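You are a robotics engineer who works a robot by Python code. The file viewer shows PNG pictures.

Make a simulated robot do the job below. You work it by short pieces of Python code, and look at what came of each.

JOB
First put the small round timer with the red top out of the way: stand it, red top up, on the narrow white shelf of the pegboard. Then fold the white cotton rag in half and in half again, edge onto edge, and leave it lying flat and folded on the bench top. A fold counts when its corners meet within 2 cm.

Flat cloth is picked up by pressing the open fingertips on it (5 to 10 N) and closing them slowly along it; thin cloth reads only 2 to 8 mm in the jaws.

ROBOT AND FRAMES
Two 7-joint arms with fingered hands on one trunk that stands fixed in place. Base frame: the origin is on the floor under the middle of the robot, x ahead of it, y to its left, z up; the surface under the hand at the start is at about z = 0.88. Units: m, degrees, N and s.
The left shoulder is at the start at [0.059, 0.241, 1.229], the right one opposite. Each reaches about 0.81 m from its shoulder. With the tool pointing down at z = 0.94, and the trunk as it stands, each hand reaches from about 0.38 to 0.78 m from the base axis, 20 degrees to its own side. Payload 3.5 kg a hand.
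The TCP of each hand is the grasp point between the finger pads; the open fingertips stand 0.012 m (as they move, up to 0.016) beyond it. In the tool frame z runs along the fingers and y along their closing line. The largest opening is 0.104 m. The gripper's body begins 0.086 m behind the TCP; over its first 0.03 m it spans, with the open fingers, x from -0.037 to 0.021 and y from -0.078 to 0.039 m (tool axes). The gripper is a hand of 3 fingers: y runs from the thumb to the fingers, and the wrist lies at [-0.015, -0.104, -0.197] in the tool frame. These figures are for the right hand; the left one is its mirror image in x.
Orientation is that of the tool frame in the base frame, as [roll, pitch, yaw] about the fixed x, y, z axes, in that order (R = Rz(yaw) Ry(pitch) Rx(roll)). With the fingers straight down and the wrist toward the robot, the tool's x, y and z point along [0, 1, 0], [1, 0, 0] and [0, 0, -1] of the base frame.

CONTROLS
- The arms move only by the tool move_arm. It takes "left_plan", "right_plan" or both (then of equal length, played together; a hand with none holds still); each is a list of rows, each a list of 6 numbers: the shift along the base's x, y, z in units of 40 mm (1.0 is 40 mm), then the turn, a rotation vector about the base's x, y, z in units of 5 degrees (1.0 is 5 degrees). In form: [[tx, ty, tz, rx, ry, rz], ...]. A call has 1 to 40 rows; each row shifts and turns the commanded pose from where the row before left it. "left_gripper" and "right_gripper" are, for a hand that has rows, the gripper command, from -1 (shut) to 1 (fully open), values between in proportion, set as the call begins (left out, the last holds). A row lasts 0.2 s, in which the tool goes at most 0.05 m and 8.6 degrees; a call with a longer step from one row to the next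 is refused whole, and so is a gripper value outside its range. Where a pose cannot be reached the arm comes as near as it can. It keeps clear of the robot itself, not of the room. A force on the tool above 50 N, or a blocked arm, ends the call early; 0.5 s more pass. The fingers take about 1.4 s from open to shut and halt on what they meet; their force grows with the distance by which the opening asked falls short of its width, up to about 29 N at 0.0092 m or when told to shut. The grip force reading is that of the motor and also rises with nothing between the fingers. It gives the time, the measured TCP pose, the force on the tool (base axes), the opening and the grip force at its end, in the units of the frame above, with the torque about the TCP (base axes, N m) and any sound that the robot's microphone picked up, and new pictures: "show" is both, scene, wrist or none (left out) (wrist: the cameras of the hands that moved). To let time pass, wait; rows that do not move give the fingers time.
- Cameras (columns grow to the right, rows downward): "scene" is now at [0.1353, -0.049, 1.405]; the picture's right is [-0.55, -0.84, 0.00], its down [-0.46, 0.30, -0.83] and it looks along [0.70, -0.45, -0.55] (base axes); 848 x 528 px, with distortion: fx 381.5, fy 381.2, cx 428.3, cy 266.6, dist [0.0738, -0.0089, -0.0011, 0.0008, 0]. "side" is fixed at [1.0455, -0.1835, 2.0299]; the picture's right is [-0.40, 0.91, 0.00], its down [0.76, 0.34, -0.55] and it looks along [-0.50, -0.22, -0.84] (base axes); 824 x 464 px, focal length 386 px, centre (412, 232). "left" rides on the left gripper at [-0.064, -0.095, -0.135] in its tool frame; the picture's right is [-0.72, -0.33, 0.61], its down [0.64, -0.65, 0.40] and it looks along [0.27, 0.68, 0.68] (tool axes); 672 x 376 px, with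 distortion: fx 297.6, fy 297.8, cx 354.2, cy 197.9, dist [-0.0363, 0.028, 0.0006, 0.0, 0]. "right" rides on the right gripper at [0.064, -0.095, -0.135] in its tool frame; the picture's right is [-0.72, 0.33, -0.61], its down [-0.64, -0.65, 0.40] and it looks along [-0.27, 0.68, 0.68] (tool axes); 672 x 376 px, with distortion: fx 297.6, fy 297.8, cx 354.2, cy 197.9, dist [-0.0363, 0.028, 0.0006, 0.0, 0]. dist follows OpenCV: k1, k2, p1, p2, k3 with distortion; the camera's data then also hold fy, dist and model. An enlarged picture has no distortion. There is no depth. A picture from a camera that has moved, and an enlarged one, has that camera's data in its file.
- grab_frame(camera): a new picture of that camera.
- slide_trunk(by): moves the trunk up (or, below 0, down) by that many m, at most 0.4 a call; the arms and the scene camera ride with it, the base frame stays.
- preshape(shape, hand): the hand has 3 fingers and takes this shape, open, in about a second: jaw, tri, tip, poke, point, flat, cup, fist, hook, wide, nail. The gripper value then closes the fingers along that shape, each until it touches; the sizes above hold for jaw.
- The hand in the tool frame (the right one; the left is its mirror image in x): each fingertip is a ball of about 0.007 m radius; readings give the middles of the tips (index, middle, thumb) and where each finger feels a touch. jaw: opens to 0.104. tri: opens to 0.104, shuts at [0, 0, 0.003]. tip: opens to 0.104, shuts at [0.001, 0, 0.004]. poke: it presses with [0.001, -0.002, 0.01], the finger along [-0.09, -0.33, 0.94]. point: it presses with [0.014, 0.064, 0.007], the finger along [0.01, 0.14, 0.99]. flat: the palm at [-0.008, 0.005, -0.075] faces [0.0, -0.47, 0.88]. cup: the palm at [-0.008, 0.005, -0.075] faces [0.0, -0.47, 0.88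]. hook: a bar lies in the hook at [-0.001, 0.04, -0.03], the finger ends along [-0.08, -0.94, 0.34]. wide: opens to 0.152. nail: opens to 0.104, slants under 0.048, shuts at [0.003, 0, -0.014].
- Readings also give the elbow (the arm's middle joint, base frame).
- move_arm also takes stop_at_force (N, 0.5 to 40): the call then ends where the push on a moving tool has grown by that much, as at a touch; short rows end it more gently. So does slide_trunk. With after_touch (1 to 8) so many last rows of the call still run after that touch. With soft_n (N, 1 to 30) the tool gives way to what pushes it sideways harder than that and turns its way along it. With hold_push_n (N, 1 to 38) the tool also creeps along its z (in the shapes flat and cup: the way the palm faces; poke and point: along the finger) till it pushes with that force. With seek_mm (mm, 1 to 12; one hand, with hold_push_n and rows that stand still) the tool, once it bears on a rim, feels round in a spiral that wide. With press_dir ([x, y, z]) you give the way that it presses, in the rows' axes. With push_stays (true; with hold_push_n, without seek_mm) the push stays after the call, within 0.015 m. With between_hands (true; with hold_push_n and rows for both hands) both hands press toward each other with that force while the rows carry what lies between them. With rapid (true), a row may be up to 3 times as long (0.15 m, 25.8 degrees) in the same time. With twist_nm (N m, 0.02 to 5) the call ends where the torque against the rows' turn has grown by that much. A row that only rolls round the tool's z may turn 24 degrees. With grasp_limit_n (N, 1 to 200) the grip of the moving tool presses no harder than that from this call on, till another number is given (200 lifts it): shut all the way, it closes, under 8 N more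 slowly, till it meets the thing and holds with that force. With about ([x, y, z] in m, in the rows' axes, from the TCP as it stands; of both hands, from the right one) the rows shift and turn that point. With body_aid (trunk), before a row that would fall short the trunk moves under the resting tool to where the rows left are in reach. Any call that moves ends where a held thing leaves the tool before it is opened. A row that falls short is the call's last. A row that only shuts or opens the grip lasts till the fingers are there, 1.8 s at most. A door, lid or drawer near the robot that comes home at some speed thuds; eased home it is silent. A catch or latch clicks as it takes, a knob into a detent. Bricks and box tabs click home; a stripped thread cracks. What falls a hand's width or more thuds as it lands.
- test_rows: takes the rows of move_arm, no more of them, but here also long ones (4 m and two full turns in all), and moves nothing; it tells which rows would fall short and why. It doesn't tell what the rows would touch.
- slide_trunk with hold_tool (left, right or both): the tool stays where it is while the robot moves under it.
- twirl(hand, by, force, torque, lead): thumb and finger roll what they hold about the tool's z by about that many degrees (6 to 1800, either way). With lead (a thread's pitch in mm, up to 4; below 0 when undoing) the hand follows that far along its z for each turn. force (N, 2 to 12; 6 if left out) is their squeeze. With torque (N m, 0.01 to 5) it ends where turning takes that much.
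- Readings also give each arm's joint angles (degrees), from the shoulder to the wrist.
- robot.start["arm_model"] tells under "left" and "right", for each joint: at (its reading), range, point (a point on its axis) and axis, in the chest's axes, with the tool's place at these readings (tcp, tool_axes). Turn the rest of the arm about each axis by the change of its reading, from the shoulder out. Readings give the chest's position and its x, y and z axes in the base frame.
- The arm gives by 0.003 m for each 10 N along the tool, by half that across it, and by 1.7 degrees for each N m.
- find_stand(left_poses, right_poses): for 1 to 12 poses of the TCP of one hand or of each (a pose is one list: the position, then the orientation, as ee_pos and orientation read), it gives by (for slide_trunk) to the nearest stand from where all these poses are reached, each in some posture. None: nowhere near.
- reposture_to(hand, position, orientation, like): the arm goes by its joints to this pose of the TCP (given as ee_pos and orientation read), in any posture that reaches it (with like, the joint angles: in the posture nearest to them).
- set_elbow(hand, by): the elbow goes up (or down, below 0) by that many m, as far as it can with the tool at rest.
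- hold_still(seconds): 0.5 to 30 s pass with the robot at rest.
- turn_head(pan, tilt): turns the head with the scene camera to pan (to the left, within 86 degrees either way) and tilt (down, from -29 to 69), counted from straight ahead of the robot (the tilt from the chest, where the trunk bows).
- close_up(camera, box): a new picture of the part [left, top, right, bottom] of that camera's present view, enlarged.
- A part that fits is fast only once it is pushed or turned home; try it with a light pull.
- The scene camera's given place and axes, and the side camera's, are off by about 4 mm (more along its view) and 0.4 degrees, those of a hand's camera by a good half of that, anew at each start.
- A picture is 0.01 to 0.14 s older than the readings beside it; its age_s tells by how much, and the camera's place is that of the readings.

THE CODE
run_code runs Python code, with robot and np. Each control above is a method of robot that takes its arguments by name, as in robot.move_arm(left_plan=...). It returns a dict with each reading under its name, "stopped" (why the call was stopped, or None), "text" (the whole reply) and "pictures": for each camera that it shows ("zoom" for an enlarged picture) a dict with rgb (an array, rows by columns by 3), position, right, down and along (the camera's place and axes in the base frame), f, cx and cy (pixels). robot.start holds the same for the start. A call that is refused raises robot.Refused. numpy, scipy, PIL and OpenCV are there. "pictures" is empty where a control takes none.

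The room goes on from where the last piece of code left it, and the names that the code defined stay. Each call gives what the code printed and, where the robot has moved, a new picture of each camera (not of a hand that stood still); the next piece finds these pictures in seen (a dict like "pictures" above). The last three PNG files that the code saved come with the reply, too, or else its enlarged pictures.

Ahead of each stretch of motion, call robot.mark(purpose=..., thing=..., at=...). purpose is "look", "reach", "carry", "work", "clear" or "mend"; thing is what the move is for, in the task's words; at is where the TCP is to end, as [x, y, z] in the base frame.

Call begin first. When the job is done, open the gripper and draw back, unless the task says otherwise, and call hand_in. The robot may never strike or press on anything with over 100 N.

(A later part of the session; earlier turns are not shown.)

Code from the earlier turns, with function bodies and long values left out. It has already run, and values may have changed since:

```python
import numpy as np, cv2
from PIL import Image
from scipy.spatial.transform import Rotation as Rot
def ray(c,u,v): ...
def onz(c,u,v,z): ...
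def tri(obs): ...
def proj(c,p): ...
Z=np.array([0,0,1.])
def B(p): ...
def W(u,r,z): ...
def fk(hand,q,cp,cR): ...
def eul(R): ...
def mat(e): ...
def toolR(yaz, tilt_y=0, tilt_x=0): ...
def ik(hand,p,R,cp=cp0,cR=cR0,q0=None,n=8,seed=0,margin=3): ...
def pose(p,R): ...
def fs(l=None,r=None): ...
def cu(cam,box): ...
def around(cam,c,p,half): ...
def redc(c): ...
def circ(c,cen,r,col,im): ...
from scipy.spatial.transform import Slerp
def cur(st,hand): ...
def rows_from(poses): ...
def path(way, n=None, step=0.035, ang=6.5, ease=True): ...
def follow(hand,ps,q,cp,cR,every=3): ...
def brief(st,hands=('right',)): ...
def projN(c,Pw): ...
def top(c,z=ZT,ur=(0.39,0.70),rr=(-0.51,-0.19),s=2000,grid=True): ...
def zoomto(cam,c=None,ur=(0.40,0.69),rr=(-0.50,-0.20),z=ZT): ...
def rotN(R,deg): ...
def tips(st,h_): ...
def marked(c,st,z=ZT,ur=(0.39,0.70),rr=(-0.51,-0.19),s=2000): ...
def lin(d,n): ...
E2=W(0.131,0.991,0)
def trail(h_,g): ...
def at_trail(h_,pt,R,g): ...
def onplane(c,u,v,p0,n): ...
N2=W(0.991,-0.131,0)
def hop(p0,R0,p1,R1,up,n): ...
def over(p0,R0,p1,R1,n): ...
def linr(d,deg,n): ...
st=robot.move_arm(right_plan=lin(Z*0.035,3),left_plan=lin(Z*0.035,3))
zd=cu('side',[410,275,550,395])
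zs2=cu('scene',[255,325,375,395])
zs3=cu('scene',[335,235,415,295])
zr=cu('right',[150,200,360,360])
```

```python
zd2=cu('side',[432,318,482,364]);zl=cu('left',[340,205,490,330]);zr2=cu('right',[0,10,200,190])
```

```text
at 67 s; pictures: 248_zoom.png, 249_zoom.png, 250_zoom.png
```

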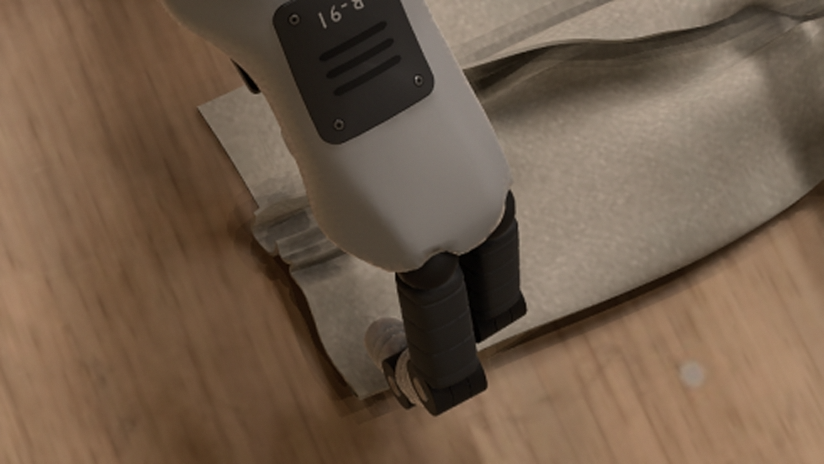

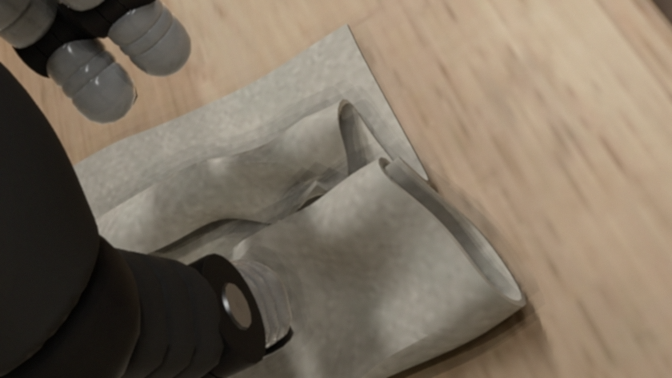

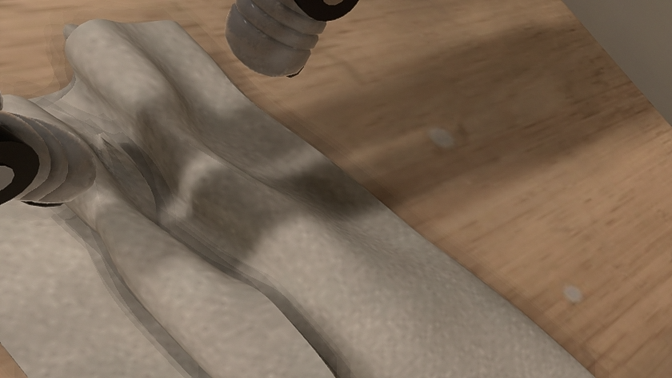

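```python
def dens(pts,n=30):
    pts=np.array(pts,float);return np.vstack([np.linspace(a_,b_,n,endpoint=False) for a_,b_ in zip(pts[:-1],pts[1:])]+[pts[-1:]])
def match(c1,pts1,c2,pts2):
    d2=dens(pts2)
    for uv in pts1:
        best=min(((tri([(c1,*uv),(c2,*w)]),i) for i,w in enumerate(d2)),key=lambda t:t[0][1][0])
        print(uv,B(best[0][0]),best[0][1][0],best[1],len(d2))
eR_=[(452,238),(400,216),(350,204),(300,186),(270,165),(235,122),(195,78),(160,40),(133,0)]
match(zr,eR_[:6],zs3,[(420,155),(418,175),(395,205),(381,250),(383,290),(396,340),(396,380),(380,400),(365,412)])
print()
match(zr,eR_[5:],zd2,[(465,68),(540,42),(610,40),(665,37),(710,25),(760,8),(800,14)])
print()
match(zr2,[(333,375),(300,335),(265,295),(225,272),(195,255),(160,222),(135,170),(103,137)],zl,[(150,255),(190,232),(225,220),(262,222),(290,205),(315,182),(347,175),(342,103)])
for n,o in dict(NR=[(zs2,622,440),(zl,347,25)],crease=[(zs2,470,350),(zl,343,101)],ruck=[(zs2,255,268),(zl,382,158)],fold=[(zs2,80,360),(zl,524,303)],FR=[(zs3,667,279),(zd2,196,106)]).items():
    p,res=tri(o);print(n,B(p),res)
Image.fromarray(np.hstack([top(zd,0.883,(0.40,0.68),(-0.39,-0.21),3000),top(seen['right'],0.883,(0.40,0.68),(-0.39,-0.21),3000)])).save('a.png')
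```

```text
(452, 238) [ 0.6344 -0.3062  0.8896] 0.0 105 241
(400, 216) [ 0.6182 -0.2993  0.8935] 0.0 131 241
(350, 204) [ 0.6068 -0.2942  0.8911] 0.0 168 241
(300, 186) [ 0.5939 -0.288   0.8977] 0.0011 179 241
(270, 165) [ 0.5852 -0.2845  0.9045] 0.0011 178 241
(235, 122) [ 0.5737 -0.2806  0.9161] 0.0 167 241

(235, 122) [ 0.5736 -0.2853  0.9039] 0.0 9 181
(195, 78) [ 0.5611 -0.2861  0.9053] 0.0001 25 181
(160, 40) [ 0.5504 -0.2879  0.9034] 0.0 39 181
(133, 0) [ 0.5401 -0.291   0.9019] 0.0 54 181

(333, 375) [ 0.5202 -0.2967  0.8766] 0.0086 0 211
(300, 335) [ 0.5118 -0.2986  0.8836] 0.0044 0 211
(265, 295) [ 0.5041 -0.3001  0.8905] 0.0004 0 211
(225, 272) [ 0.4942 -0.2988  0.8884] 0.0 26 211
(195, 255) [ 0.4855 -0.2985  0.8846] 0.0 57 211
(160, 222) [ 0.4717 -0.301   0.8793] 0.0 113 211
(135, 170) [ 0.4613 -0.3035  0.8862] 0.0 141 211
(103, 137) [ 0.451  -0.3043  0.886 ] 0.0001 182 211
NR [ 0.4372 -0.2665  0.8772] [0.0023, 0.0023]
crease [ 0.4425 -0.2907  0.8858] [0.0031, 0.0031]
ruck [ 0.4349 -0.3175  0.904 ] [0.0023, 0.0023]
fold [ 0.4281 -0.3456  0.8851] [0.002, 0.002]
FR [ 0.6556 -0.2614  0.8807] [0.0017, 0.0017]
at 67 s; pictures: a.png
```

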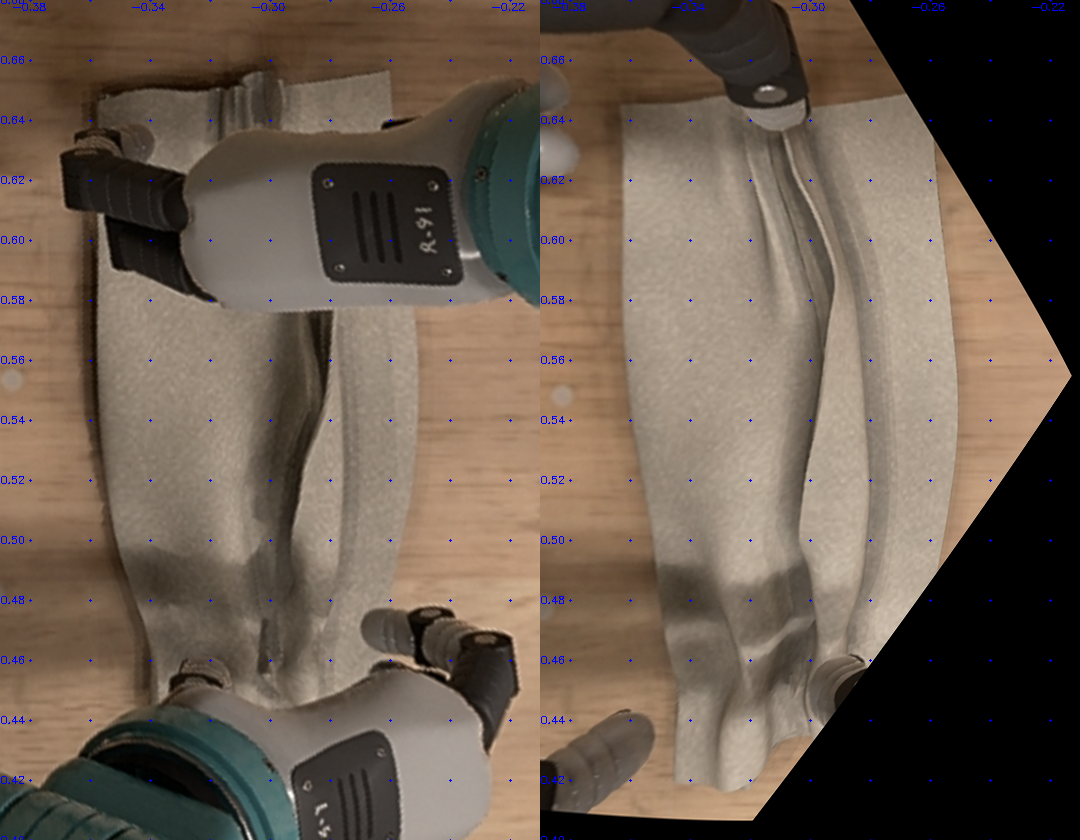

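```python
RH=toolR(-42,-10,-20);RS=rotN(toolR(50),22)
TH=np.array([0,-0.005,0.002])   # shut thumb ball in the tool frame
def ball(pt,R): return (pt-R@TH,R)
pr,Rr_=cur(st,'right');pl,Rl_=cur(st,'left')
hold1=W(0.612,-0.346,0.897);s1=W(0.632,-0.311,0.912)
fL=path([(pl,Rl_),ball(W(0.53,-0.36,0.935),Slerp([0,1],Rot.from_matrix([Rl_,RH]))(0.65).as_matrix()),ball(hold1+Z*0.022,RH),ball(hold1,RH)],n=18)
fR=path([(pr,Rr_),ball(s1+W(0.002,0.012,0.014),RS),ball(s1,RS)],n=18)
print(np.abs(np.array(rows_from(fL))).max(0))
ex=[ball(s1-Z*0.021,RS),ball(s1-Z*0.021+E2*0.06,RS)]
print(robot.test_rows(right_plan=rows_from(fR+ex),left_plan=rows_from(fL+[fL[-1]]*2))['text'])
cp2=np.array(st['chest position']);cR2=np.array(st['chest axes']).T
o=follow('left',fL,st['left_joint angles'],cp2,cR2,every=6);print(B(o[-1][1][3]),B(o[-1][1][5]))
o=follow('right',fR+ex,st['right_joint angles'],cp2,cR2,every=20);print(B(o[-1][1][3]),B(o[-1][1][5]))
```

```text
[0.2982 0.4344 0.3727 0.2455 0.1195 1.1077]
every row is in reach
left fingertips at the last pose, as now bent (base frame): [[0.7, -0.214, 0.909], [0.711, -0.201, 0.906], [0.66, -0.174, 0.889]]
right fingertips at the last pose, as now bent (base frame): [[0.648, -0.245, 0.903], [0.662, -0.255, 0.903], [0.616, -0.292, 0.881]]
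0 0.0 [115. -14. -80.  31. 127. -94. -78.] elb [0.413 0.14  1.068] wr [ 0.627 -0.033  1.118]
6 0.0 [114.  -0. -80.  50. 124. -70. -52.] elb [0.43 0.21 1.06] wr [0.626 0.016 1.112]
12 0.0 [116.   6. -91.  63. 113. -41. -13.] elb [0.43  0.243 1.071] wr [0.604 0.024 1.094]
18 0.0 [ 122.   -8. -112.   56.   93.  -23.   38.] elb [0.42  0.173 1.087] wr [ 0.585 -0.049  1.045]
[ 0.1746 -0.419   1.0865] [ 0.4485 -0.3789  1.0453]
0 0.0 [120.  42. -91.  71. 111. -65. -24.] elb [ 0.37  -0.42   1.075] wr [ 0.621 -0.307  1.123]
20 0.0 [105.  68. -83.  94. 120. -41. -37.] elb [ 0.272 -0.509  1.021] wr [ 0.534 -0.412  1.039]
[0.552  0.1674 1.0215] [ 0.6685 -0.0866  1.0386]
at 67 s; pictures: scene, side
```

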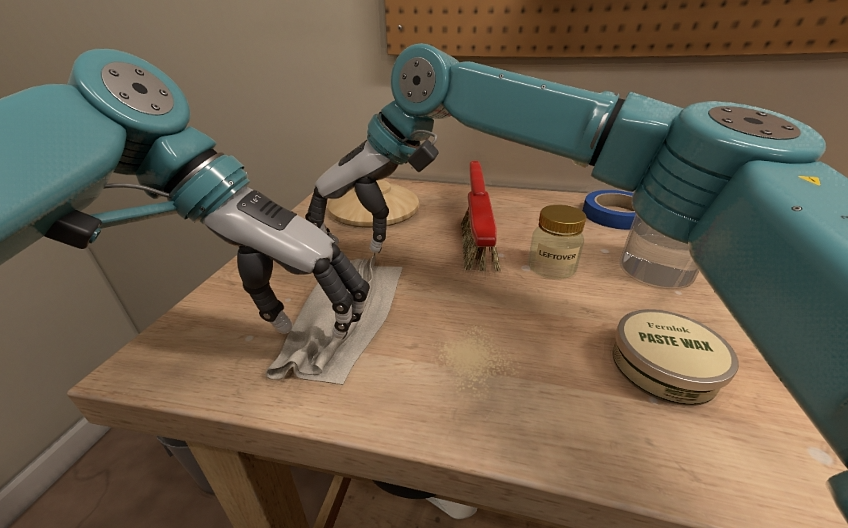

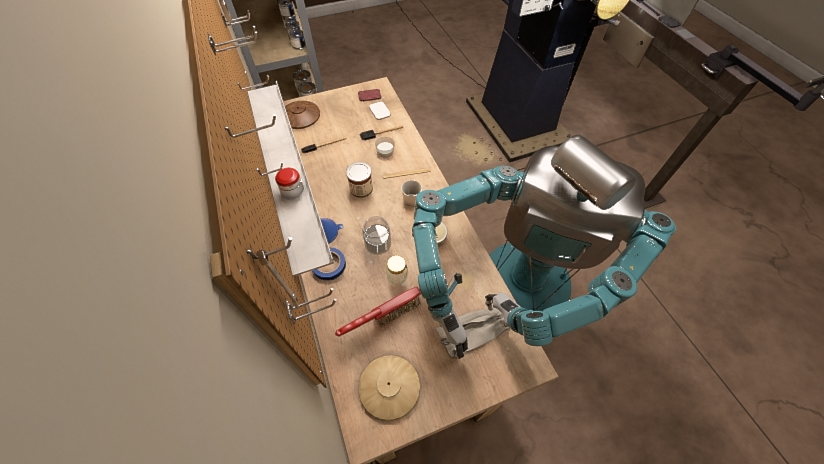

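```python
SP=np.array([(0.006,0.007,0.003,.007),(0.007,0.02,-0.012,.01),(0.007,0.027,-0.023,.01),(0.008,0.034,-0.035,.011),(0.008,0.037,-0.052,.011),(0.009,0.039,-0.07,.012),
(-0.011,0.007,0.003,.007),(-0.012,0.02,-0.012,.01),(-0.012,0.027,-0.023,.01),(-0.013,0.034,-0.035,.011),(-0.013,0.037,-0.052,.011),(-0.014,0.039,-0.07,.012),
(0,-0.005,0.002,.007),(0,-0.02,-0.012,.01),(0,-0.033,-0.035,.012),(0,-0.04,-0.06,.016),(-0.005,0.01,-0.095,.03),(-0.01,-0.03,-0.12,.035),
(-0.015,-0.071,-0.153,.045),(-0.015,-0.104,-0.197,.055),(0.064,-0.095,-0.135,.026),(0.035,-0.08,-0.145,.012)])
def sph(h_,p,R):
    s=SP[:,:3]*([-1,1,1] if h_=='left' else [1,1,1]);return p+s@R.T
def gap(Lp,Rp):
    a_=sph('left',*Lp);b_=sph('right',*Rp);d=np.linalg.norm(a_[:,None]-b_[None],axis=2)-SP[:,3][:,None]-SP[:,3][None]
    i=np.unravel_index(d.argmin(),d.shape);return round(float(d.min()),4),tuple(int(x) for x in i)
def low(h_,pt,R):
    # pose that puts the lowest shut fingertip at pt
    s=sph(h_,np.zeros(3),R)[[0,6,12]];return (pt-s[s[:,2].argmin()],R)
for azl,ll in ((-45,-15),(-45,-22),(-55,-22)):
  RH=toolR(azl,ll,-18)
  for azr,lr in ((-30,18),(-15,18),(0,18),(-15,25)):
    RS=rotN(toolR(azr),lr)
    Lp=low('left',W(0.622,-0.349,0.89),RH);Rp=low('right',W(0.634,-0.309,0.89),RS)
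    print(azl,ll,azr,lr,gap(Lp,Rp),[B(x).round(3).tolist() for x in sph('left',*Lp)[[0,6,12]]],[B(x).round(3).tolist() for x in sph('right',*Rp)[[0,6,12]]])
```

```text
-45 -15 -30 18 (-0.0029, (0, 0)) [[0.622, -0.333, 0.894], [0.622, -0.349, 0.89], [0.61, -0.338, 0.89]] [[0.63, -0.325, 0.895], [0.634, -0.309, 0.89], [0.62, -0.316, 0.894]]
-45 -15 -15 18 (-0.0086, (20, 20)) [[0.622, -0.333, 0.894], [0.622, -0.349, 0.89], [0.61, -0.338, 0.89]] [[0.626, -0.323, 0.895], [0.634, -0.309, 0.89], [0.618, -0.312, 0.892]]
-45 -15 0 18 (-0.0087, (1, 1)) [[0.622, -0.333, 0.894], [0.622, -0.349, 0.89], [0.61, -0.338, 0.89]] [[0.622, -0.32, 0.894], [0.634, -0.309, 0.89], [0.618, -0.308, 0.891]]
-45 -15 -15 25 (-0.0046, (1, 1)) [[0.622, -0.333, 0.894], [0.622, -0.349, 0.89], [0.61, -0.338, 0.89]] [[0.626, -0.322, 0.896], [0.634, -0.309, 0.89], [0.618, -0.312, 0.893]]
-45 -22 -30 18 (-0.0053, (20, 20)) [[0.622, -0.333, 0.896], [0.622, -0.349, 0.89], [0.61, -0.338, 0.892]] [[0.63, -0.325, 0.895], [0.634, -0.309, 0.89], [0.62, -0.316, 0.894]]
-45 -22 -15 18 (-0.0044, (1, 1)) [[0.622, -0.333, 0.896], [0.622, -0.349, 0.89], [0.61, -0.338, 0.892]] [[0.626, -0.323, 0.895], [0.634, -0.309, 0.89], [0.618, -0.312, 0.892]]
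-45 -22 0 18 (-0.0058, (1, 1)) [[0.622, -0.333, 0.896], [0.622, -0.349, 0.89], [0.61, -0.338, 0.892]] [[0.622, -0.32, 0.894], [0.634, -0.309, 0.89], [0.618, -0.308, 0.891]]
-45 -22 -15 25 (-0.0025, (0, 0)) [[0.622, -0.333, 0.896], [0.622, -0.349, 0.89], [0.61, -0.338, 0.892]] [[0.626, -0.322, 0.896], [0.634, -0.309, 0.89], [0.618, -0.312, 0.893]]
-55 -22 -30 18 (-0.0003, (0, 0)) [[0.619, -0.333, 0.896], [0.622, -0.349, 0.89], [0.609, -0.34, 0.892]] [[0.63, -0.325, 0.895], [0.634, -0.309, 0.89], [0.62, -0.316, 0.894]]
-55 -22 -15 18 (-0.0044, (1, 1)) [[0.619, -0.333, 0.896], [0.622, -0.349, 0.89], [0.609, -0.34, 0.892]] [[0.626, -0.323, 0.895], [0.634, -0.309, 0.89], [0.618, -0.312, 0.892]]
-55 -22 0 18 (-0.0067, (1, 1)) [[0.619, -0.333, 0.896], [0.622, -0.349, 0.89], [0.609, -0.34, 0.892]] [[0.622, -0.32, 0.894], [0.634, -0.309, 0.89], [0.618, -0.308, 0.891]]
-55 -22 -15 25 (-0.0023, (1, 1)) [[0.619, -0.333, 0.896], [0.622, -0.349, 0.89], [0.609, -0.34, 0.892]] [[0.626, -0.322, 0.896], [0.634, -0.309, 0.89], [0.618, -0.312, 0.893]]
at 67 s; pictures: none, as the robot has not moved
```

```python
for azl,ll in ((-50,-18),(-60,-20)):
  RH=toolR(azl,ll,-18)
  for azr,lr in ((-25,18),(-10,18),(5,18),(20,20)):
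    RS=rotN(toolR(azr),lr)
    Lp=low('left',W(0.598,-0.351,0.89),RH)
    print(azl,ll,azr,lr,gap(Lp,low('right',W(0.638,-0.308,0.896),RS)),gap(Lp,low('right',W(0.56,-0.296,0.896),RS)),B(sph('right',*low('right',W(0.638,-0.308,0.896),RS))[[0,6,12]].T).T.round(3).tolist() if False else [B(x).round(3).tolist() for x in sph('right',*low('right',W(0.638,-0.308,0.896),RS))[[0,6,12]]])
```

```text
-50 -18 -25 18 (0.0149, (1, 13)) (-0.0014, (20, 20)) [[0.632, -0.323, 0.901], [0.638, -0.308, 0.896], [0.623, -0.314, 0.899]]
-50 -18 -10 18 (0.015, (1, 0)) (0.0178, (13, 1)) [[0.628, -0.321, 0.901], [0.638, -0.308, 0.896], [0.622, -0.31, 0.898]]
-50 -18 5 18 (0.012, (2, 1)) (0.019, (14, 1)) [[0.625, -0.318, 0.9], [0.638, -0.308, 0.896], [0.622, -0.306, 0.897]]
-50 -18 20 20 (0.0177, (3, 3)) (0.0152, (13, 1)) [[0.638, -0.321, 0.9], [0.653, -0.314, 0.897], [0.638, -0.308, 0.896]]
-60 -20 -25 18 (0.0151, (1, 13)) (0.0213, (20, 20)) [[0.632, -0.323, 0.901], [0.638, -0.308, 0.896], [0.623, -0.314, 0.899]]
-60 -20 -10 18 (0.0165, (1, 0)) (0.0226, (13, 1)) [[0.628, -0.321, 0.901], [0.638, -0.308, 0.896], [0.622, -0.31, 0.898]]
-60 -20 5 18 (0.0128, (2, 1)) (0.0243, (13, 1)) [[0.625, -0.318, 0.9], [0.638, -0.308, 0.896], [0.622, -0.306, 0.897]]
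-60 -20 20 20 (0.0181, (3, 3)) (0.0163, (1, 8)) [[0.638, -0.321, 0.9], [0.653, -0.314, 0.897], [0.638, -0.308, 0.896]]
at 67 s; pictures: none, as the robot has not moved
```

```python
RH=toolR(-55,-19,-18);RS=rotN(toolR(-3),18)
def up(pose,d): return (pose[0]+d,pose[1])
def mid(R0,R1,t): return Slerp([0,1],Rot.from_matrix([R0,R1]))(t).as_matrix()
pr,Rr_=cur(st,'right');pl,Rl_=cur(st,'left')
Lh=low('left',W(0.598,-0.351,0.897),RH);Rs1=low('right',W(0.639,-0.309,0.899),RS)
fL=path([(pl,Rl_),(W(0.52,-0.35,0.935),mid(Rl_,RH,0.6)),up(Lh,Z*0.02),Lh],n=18)
fR=path([(pr,Rr_),up(Rs1,Z*0.026),Rs1],n=18)
print([gap(a_,b_)[0] for a_,b_ in zip(fL,fR)])
ex=[up(Rs1,E2*0.06-Z*0.009)]
tt=robot.test_rows(right_plan=rows_from(fR+ex),left_plan=rows_from(fL+[fL[-1]]))['text'];print(tt[:300])
o=follow('right',fR+ex,st['right_joint angles'],cp2,cR2,every=20);print(B(o[-1][1][3]),B(o[-1][1][5]))
if tt.startswith('every') and min(gap(a_,b_)[0] for a_,b_ in zip(fL,fR))>0.008:
    robot.mark(purpose='mend',thing='white cotton rag',at=[float(x) for x in Rs1[0]])
    st=robot.move_arm(right_plan=rows_from(fR),left_plan=rows_from(fL),right_gripper=-1,left_gripper=-1);brief(st,('left','right'))
    for h_ in('left','right'): print(h_,[B(t) for t in tips(st,h_)])
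    zs=cu('scene',[250,215,450,400]);zr=cu('right',[230,170,410,320])
```

```text
[0.0807, 0.0791, 0.0752, 0.0708, 0.0691, 0.0698, 0.0685, 0.0674, 0.0643, 0.0632, 0.064, 0.0611, 0.0526, 0.0423, 0.0327, 0.0215, 0.0154, 0.0161, 0.0159]
every row is in reach
left fingertips at the last pose, as now bent (base frame): [[0.673, -0.201, 0.909], [0.686, -0.192, 0.904], [0.64, -0.154, 0.891]]
right fingertips at the last pose, as now bent (base frame): [[0.658, -0.265, 0.898], [0.659, -0.282, 0.894], [0.598, -0.267, 0.886]]
0 0.0 [120.  42. -91.  71. 111. -65. -24.] elb [ 0.37  -0.42   1.075] wr [ 0.621 -0.307  1.123]
19 0.0 [ 122.   67. -101.  114.   61.  -52.   67.] elb [ 0.273 -0.507  1.057] wr [ 0.484 -0.323  1.058]
[0.5509 0.1655 1.0569] [ 0.571  -0.1137  1.0584]
t 71.5 stopped None
left {'ee_pos': [0.6587, -0.1741, 0.9027], 'orientation': [162.2, 19.4, 35.0], 'ft_force': [0.0, 0.8, 0.5], 'grip_width': 0.0, 'gripper_force': 29.5, 'fingertips': [[-0.0058, 0.0004, 0.0026], [0.0109, 0.005, 0.0026], [0.0026, 0.0005, 0.0015]], 'joint angles': [112.5, -2.6, -94.4, 50.3, 118.9, -35.4, -3.9], 'elbow': [0.4306, 0.1984, 1.0468]}
right {'ee_pos': [0.6644, -0.2227, 0.9052], 'orientation': [168.9, -14.1, 88.5], 'ft_force': [1.1, 0.5, 0.3], 'grip_width': 0.0, 'gripper_force': 28.6, 'fingertips': [[0.0071, 0.0035, 0.0032], [-0.0093, 0.0039, 0.0029], [-0.0007, -0.0006, 0.002]], 'joint angles': [125.7, 54.5, -104.5, 105.7, 62.3, -51.4, 71.8], 'elbow': [0.3209, -0.4713, 1.0779]}
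left [array([ 0.589 , -0.3363,  0.9024]), array([ 0.5961, -0.3515,  0.8982]), array([ 0.5902, -0.3445,  0.9006])]
right [array([ 0.6251, -0.3205,  0.9045]), array([ 0.6363, -0.3092,  0.9009]), array([ 0.6272, -0.3121,  0.903 ])]
at 72 s; pictures: scene, right, left, side, 255_zoom.png, 256_zoom.png
```

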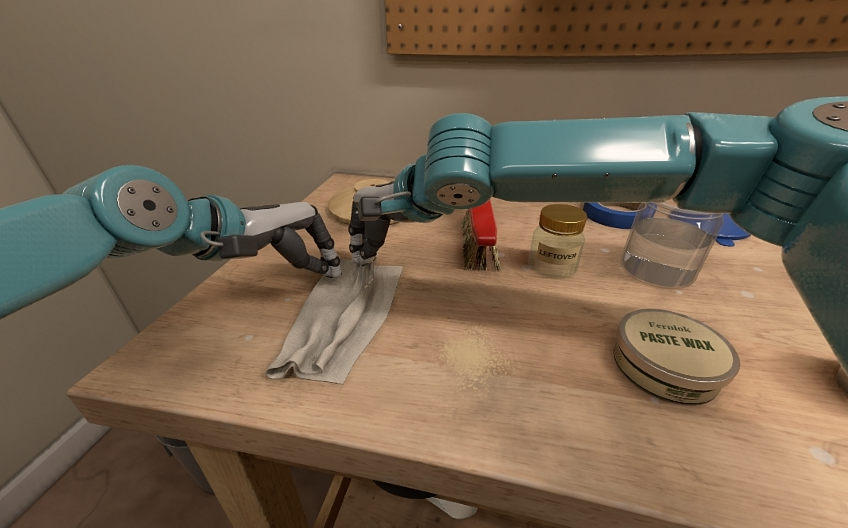

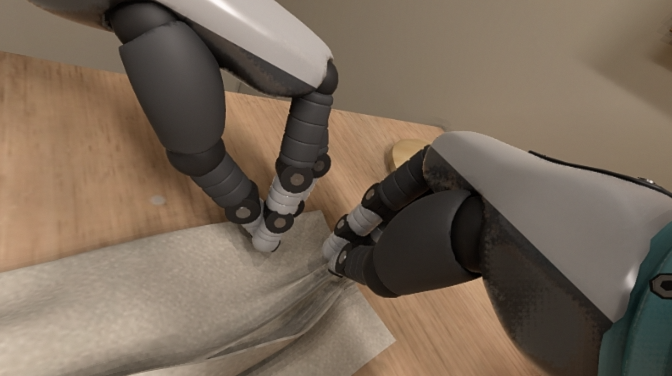

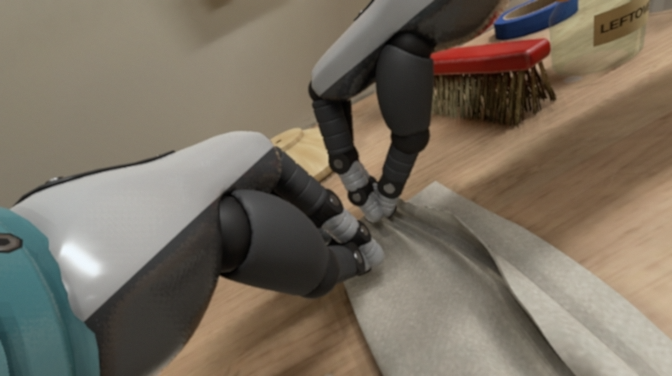

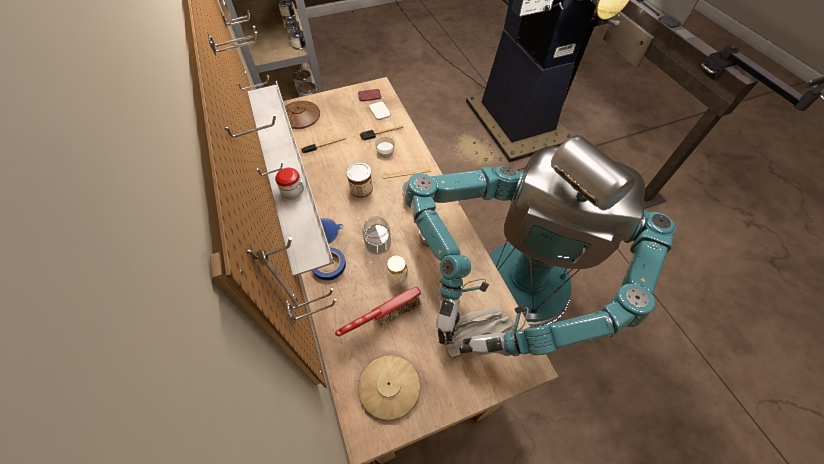

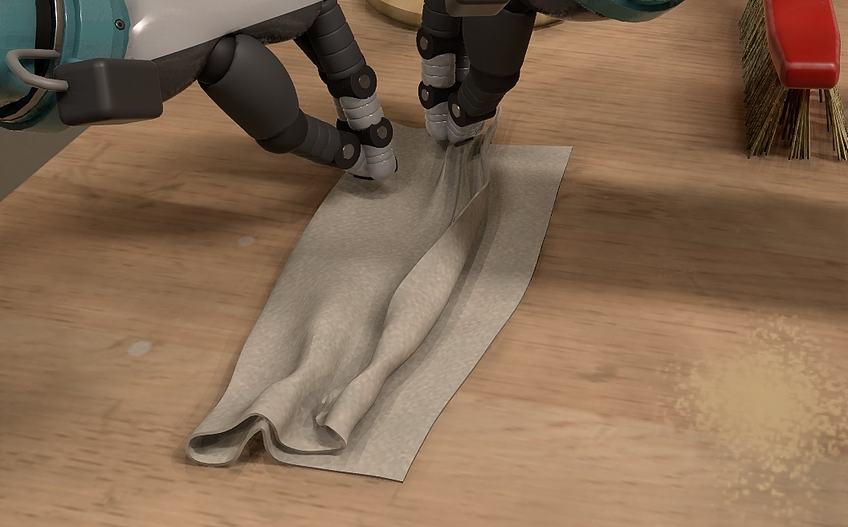

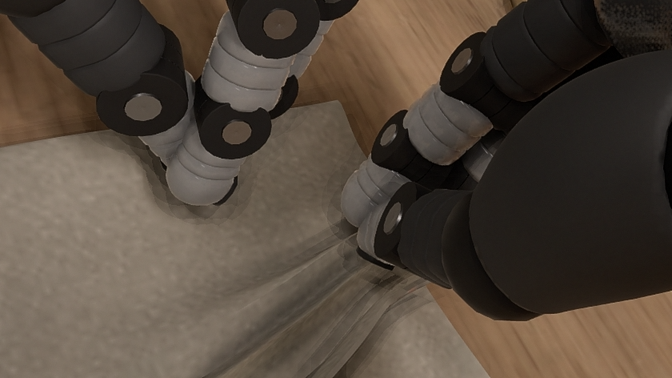

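```python
st=robot.move_arm(left_plan=lin(-Z*0.006,2)+[[0]*6]*4,hold_push_n=5,press_dir=[0,0,-1],push_stays=True);brief(st,('left',))
st=robot.move_arm(right_plan=lin(E2*0.004-Z*0.005,2)+lin(E2*0.02-Z*0.003,4));brief(st,('left','right'))
for h_ in('left','right'): print(h_,[B(t) for t in tips(st,h_)])
zs=cu('scene',[250,215,450,400]);zl=cu('left',[330,150,560,330])
```

```text
t 73.5 stopped None
left {'ee_pos': [0.659, -0.174, 0.8936], 'orientation': [162.0, 19.4, 35.2], 'ft_force': [-0.3, 0.0, 5.5], 'mean force': [0.0, -0.17, 5.33], 'grip_width': 0.0, 'gripper_force': 29.2, 'fingertips': [[-0.0054, -0.0016, 0.0024], [0.0095, 0.0048, 0.0045], [0.0017, 0.0021, -0.0006]], 'joint angles': [111.3, -2.4, -94.4, 50.6, 118.2, -34.5, -4.2], 'elbow': [0.4302, 0.1995, 1.0401]}
t 75.1 stopped None
left {'ee_pos': [0.659, -0.1739, 0.8937], 'orientation': [162.0, 19.4, 35.2], 'ft_force': [-0.2, -1.0, 5.0], 'grip_width': 0.0, 'gripper_force': 29.0, 'fingertips': [[-0.0054, -0.0016, 0.0024], [0.0096, 0.0063, 0.0045], [0.0017, 0.0021, -0.0006]], 'joint angles': [111.3, -2.4, -94.3, 50.6, 118.2, -34.5, -4.2], 'elbow': [0.4302, 0.1995, 1.0401]}
right {'ee_pos': [0.6484, -0.2411, 0.8971], 'orientation': [168.9, -14.1, 88.4], 'ft_force': [0.8, 0.4, -0.3], 'grip_width': 0.0, 'gripper_force': 29.0, 'fingertips': [[0.0071, 0.0035, 0.0032], [-0.0093, 0.0039, 0.0029], [-0.0007, -0.0006, 0.002]], 'joint angles': [125.1, 59.3, -104.5, 109.3, 61.3, -51.0, 70.9], 'elbow': [0.3013, -0.4845, 1.0731]}
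left [array([ 0.5872, -0.3372,  0.8929]), array([ 0.5976, -0.3499,  0.8883]), array([ 0.5911, -0.3447,  0.8943])]
right [array([ 0.6268, -0.2962,  0.8964]), array([ 0.638 , -0.2848,  0.8928]), array([ 0.6289, -0.2877,  0.8949])]
at 75 s; pictures: scene, right, left, side, 260_zoom.png, 261_zoom.png
```

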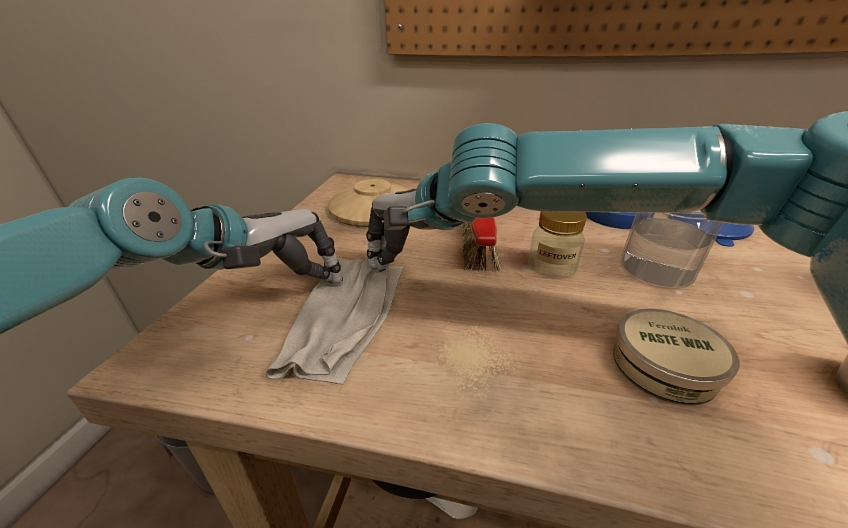

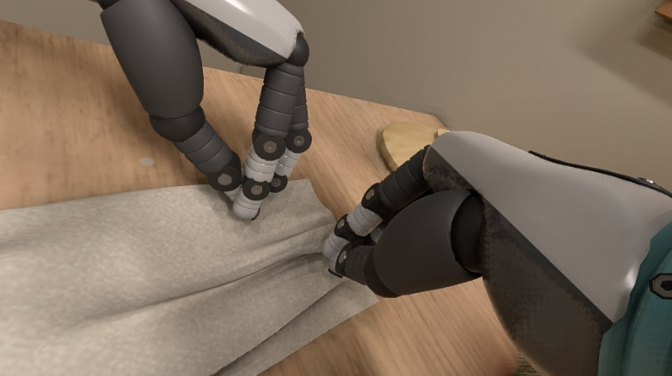

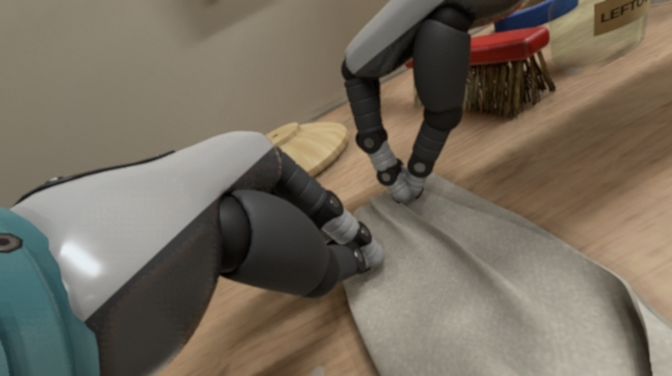

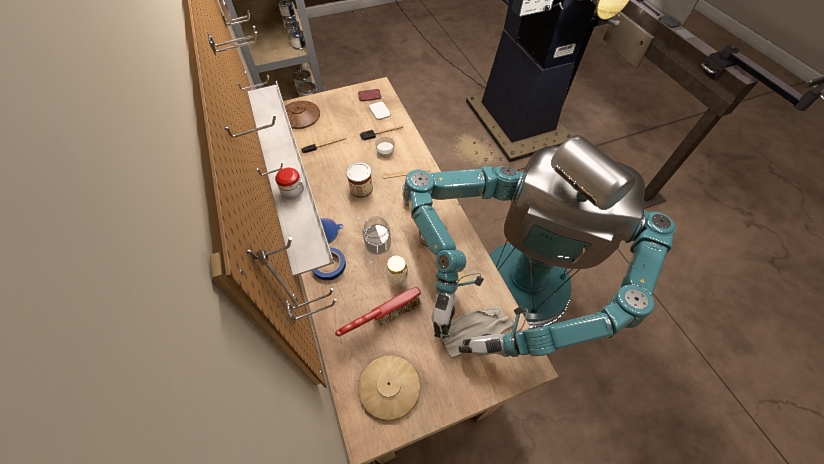

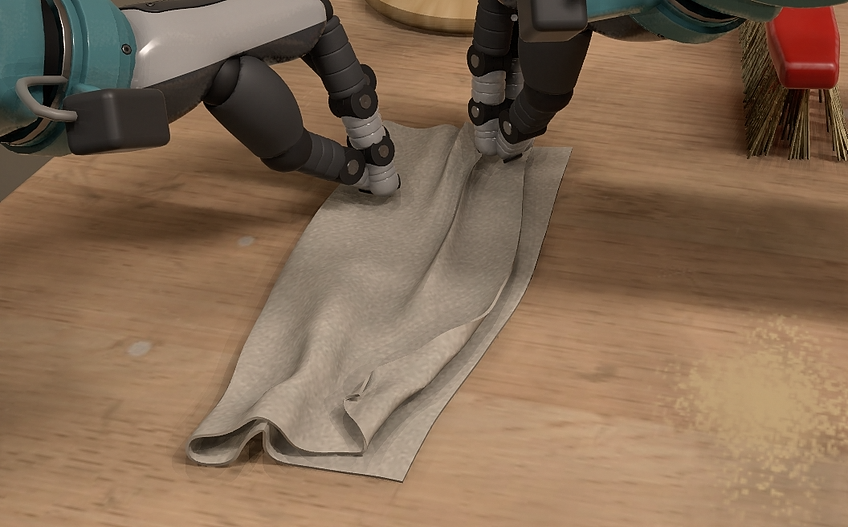

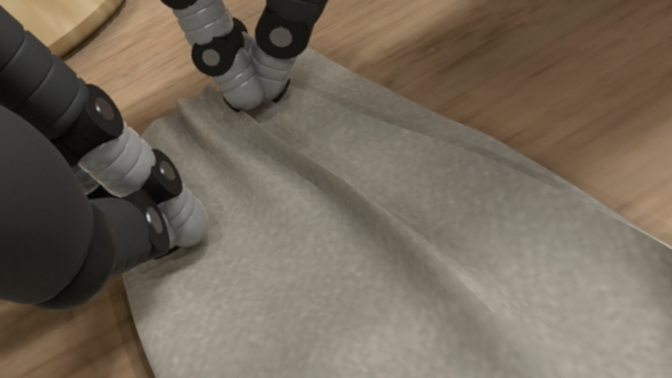

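```python
st=robot.move_arm(right_plan=lin(-Z*0.002,1)+[[0]*6]*3+lin(E2*0.016,4),hold_push_n=1.5,press_dir=[0,0,-1]);brief(st,('left','right'))
for h_ in('right',): print(h_,[B(t) for t in tips(st,h_)])
zs=cu('scene',[250,215,450,400]);zl=cu('left',[330,150,560,330])
```

```text
t 77.1 stopped None
left {'ee_pos': [0.659, -0.1739, 0.8936], 'orientation': [162.0, 19.4, 35.2], 'ft_force': [-0.3, -0.2, 5.2], 'grip_width': 0.0, 'gripper_force': 28.6, 'fingertips': [[-0.0054, -0.0016, 0.0024], [0.0096, 0.0063, 0.0045], [0.0017, 0.0021, -0.0006]], 'joint angles': [111.3, -2.4, -94.3, 50.6, 118.2, -34.5, -4.2], 'elbow': [0.4302, 0.1995, 1.0401]}
right {'ee_pos': [0.6396, -0.2549, 0.8934], 'orientation': [168.9, -14.2, 88.5], 'ft_force': [1.0, 0.6, 1.7], 'grip_width': 0.0, 'gripper_force': 29.3, 'fingertips': [[0.0071, 0.0035, 0.0032], [-0.0093, 0.0039, 0.0029], [-0.0007, -0.0006, 0.002]], 'joint angles': [124.9, 62.3, -104.4, 111.2, 61.2, -50.7, 69.5], 'elbow': [0.2901, -0.4964, 1.0636]}
right [array([ 0.6303, -0.2802,  0.8928]), array([ 0.6415, -0.2689,  0.8891]), array([ 0.6325, -0.2718,  0.8912])]
at 77 s; pictures: scene, right, side, 264_zoom.png, 265_zoom.png
```

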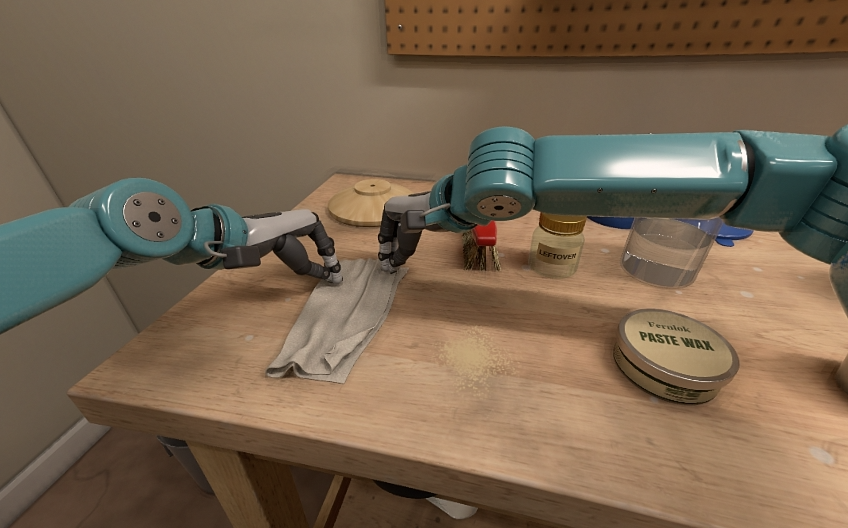

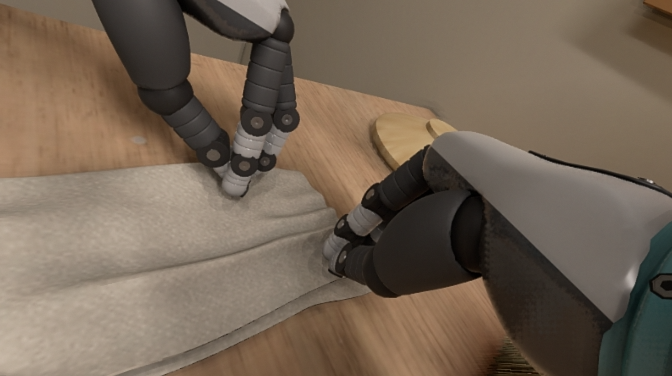

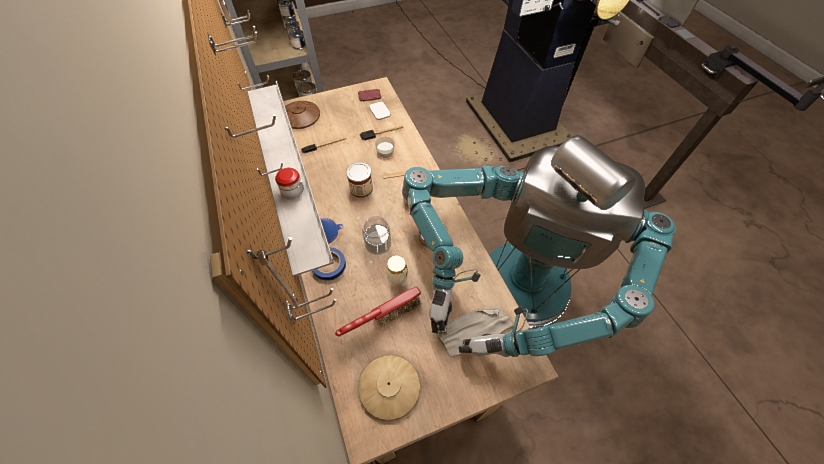

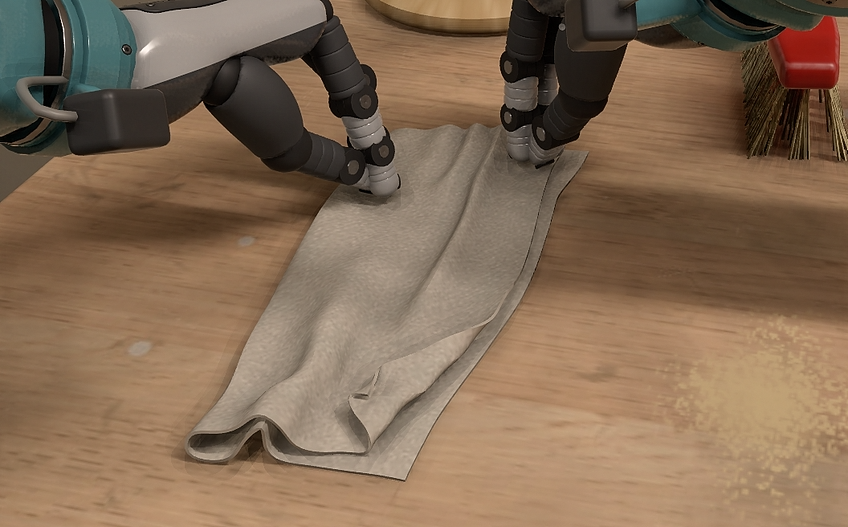

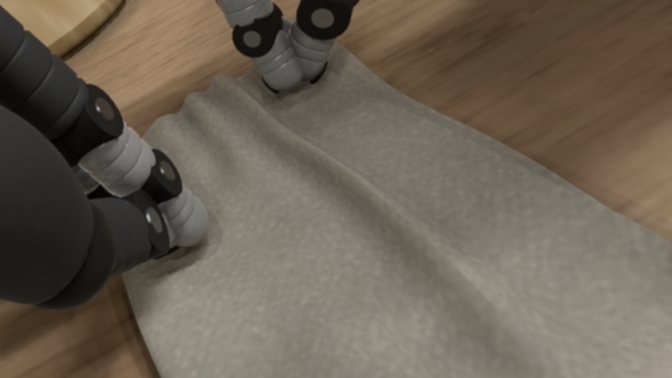

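```python
zs2=cu('scene',[258,312,378,392]);zd2=cu('side',[465,298,525,345])
Image.fromarray(np.hstack([top(zd2,0.885,(0.40,0.58),(-0.39,-0.21),3000),top(zs2,0.885,(0.40,0.58),(-0.39,-0.21),3000)])).save('a.png')
Image.fromarray(zd2['rgb']).save('b.png');Image.fromarray(zs2['rgb']).save('c.png')
```

```text
at 77 s; pictures: a.png, b.png, c.png
```

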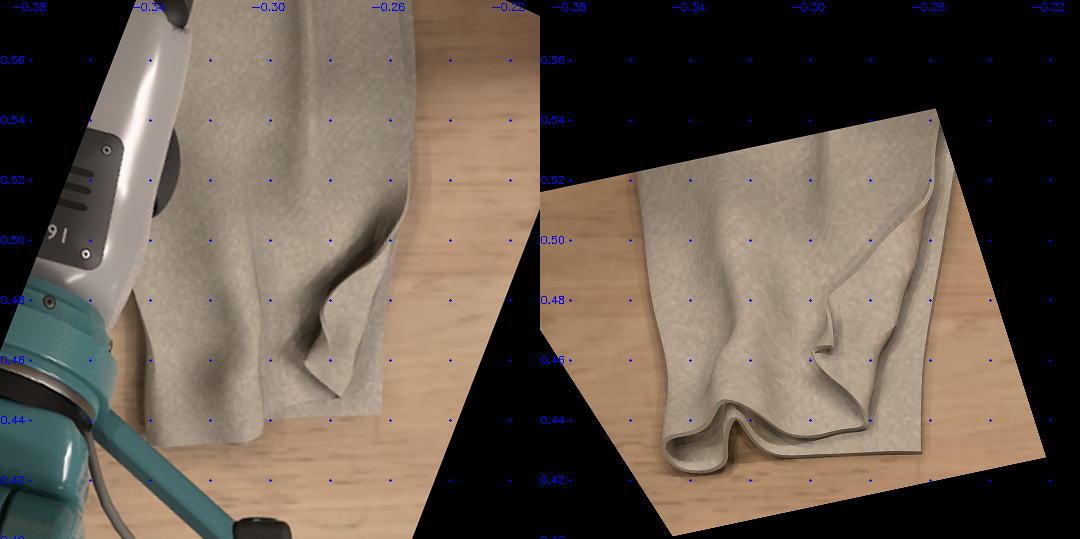

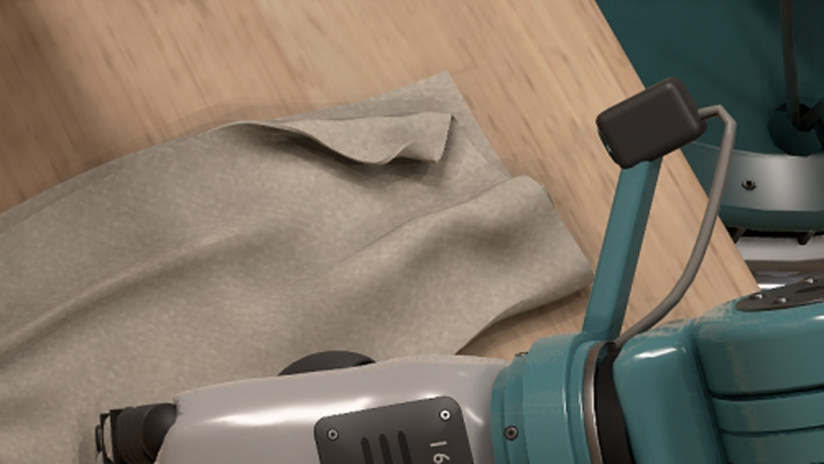

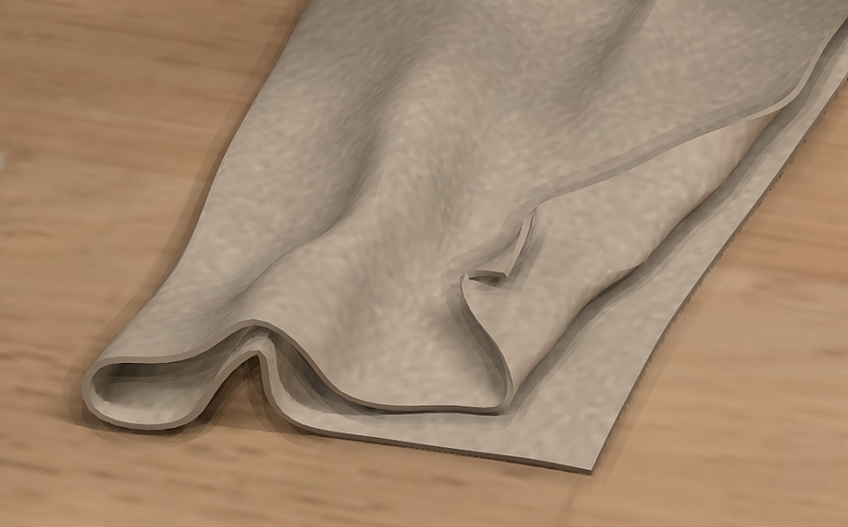

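```python
SP[0,:3]=(0.007,0.0035,0.003);SP[6,:3]=(-0.0095,0.004,0.003);SP[12,:3]=(-0.0007,-0.0006,0.002)
pr,Rr_=cur(st,'right');pl,Rl_=cur(st,'left')
for azr,azl in ((-3,-55),(15,-55),(15,-70),(30,-70)):
    RS2=rotN(toolR(azr),16);RH2=toolR(azl,-15,-10)
    Lh=low('left',W(0.446,-0.340,0.899),RH2);Rs1=low('right',W(0.497,-0.287,0.896),RS2)
    fL=path([(pl,Rl_),(pl+Z*0.025,Rl_),up(Lh,Z*0.024),Lh],n=16)
    fR=path([(pr,Rr_),(pr+Z*0.025,Rr_),up(Rs1,Z*0.024),Rs1],n=16)
    ex=[low('right',W(0.462,-0.268,0.892),RS2),low('right',W(0.46,-0.245,0.889),RS2)]
    print(azr,azl,min(gap(a_,b_) for a_,b_ in zip(fL,fR)),gap(Lh,ex[0]))
    print(robot.test_rows(right_plan=rows_from(fR+ex),left_plan=rows_from(fL+[fL[-1]]*2))['text'].split('left fingertips')[0])
    o=follow('right',fR[::4]+ex,st['right_joint angles'],cp2,cR2,every=20);print(B(o[-1][1][3]),B(o[-1][1][5]))
```

```text
-3 -55 (0.0245, (3, 3)) (0.0199, (3, 3))
every row is in reach

0 0.0 [ 125.   63. -105.  111.   61.  -50.   70.] elb [ 0.29  -0.495  1.066] wr [ 0.498 -0.308  1.058]
6 1.3 [113.  54. -86. 144.  51. -85.  99.] elb [ 0.328 -0.469  1.046] wr [ 0.357 -0.191  1.063]
[0.5641 0.0996 1.0462] [ 0.3879 -0.1173  1.0628]
15 -55 (0.0144, (3, 3)) (0.0173, (2, 3))
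every row is in reach

0 0.0 [ 125.   63. -105.  111.   61.  -50.   70.] elb [ 0.29  -0.495  1.066] wr [ 0.498 -0.308  1.058]
6 1.1 [109.  63. -83. 144.  52. -69.  77.] elb [ 0.295 -0.495  1.033] wr [ 0.363 -0.225  1.057]
[0.5587 0.1416 1.0331] [ 0.4154 -0.0978  1.0565]
15 -70 (0.0147, (3, 3)) (0.0127, (3, 3))
every row is in reach

0 0.0 [ 125.   63. -105.  111.   61.  -50.   70.] elb [ 0.29  -0.495  1.066] wr [ 0.498 -0.308  1.058]
6 1.1 [109.  63. -83. 144.  52. -69.  77.] elb [ 0.295 -0.495  1.033] wr [ 0.363 -0.225  1.057]
[0.5587 0.1416 1.0331] [ 0.4154 -0.0978  1.0565]
30 -70 (0.0073, (3, 3)) (0.015, (2, 3))
every row is in reach

0 0.0 [ 125.   63. -105.  111.   61.  -50.   70.] elb [ 0.29  -0.495  1.066] wr [ 0.498 -0.308  1.058]
6 0.0 [ 126.   67. -103.  142.   57.  -49.   62.] elb [ 0.267 -0.508  1.064] wr [ 0.374 -0.25   1.053]
[0.5485 0.1705 1.0644] [ 0.4411 -0.0878  1.0528]
at 77 s; pictures: scene, side
```

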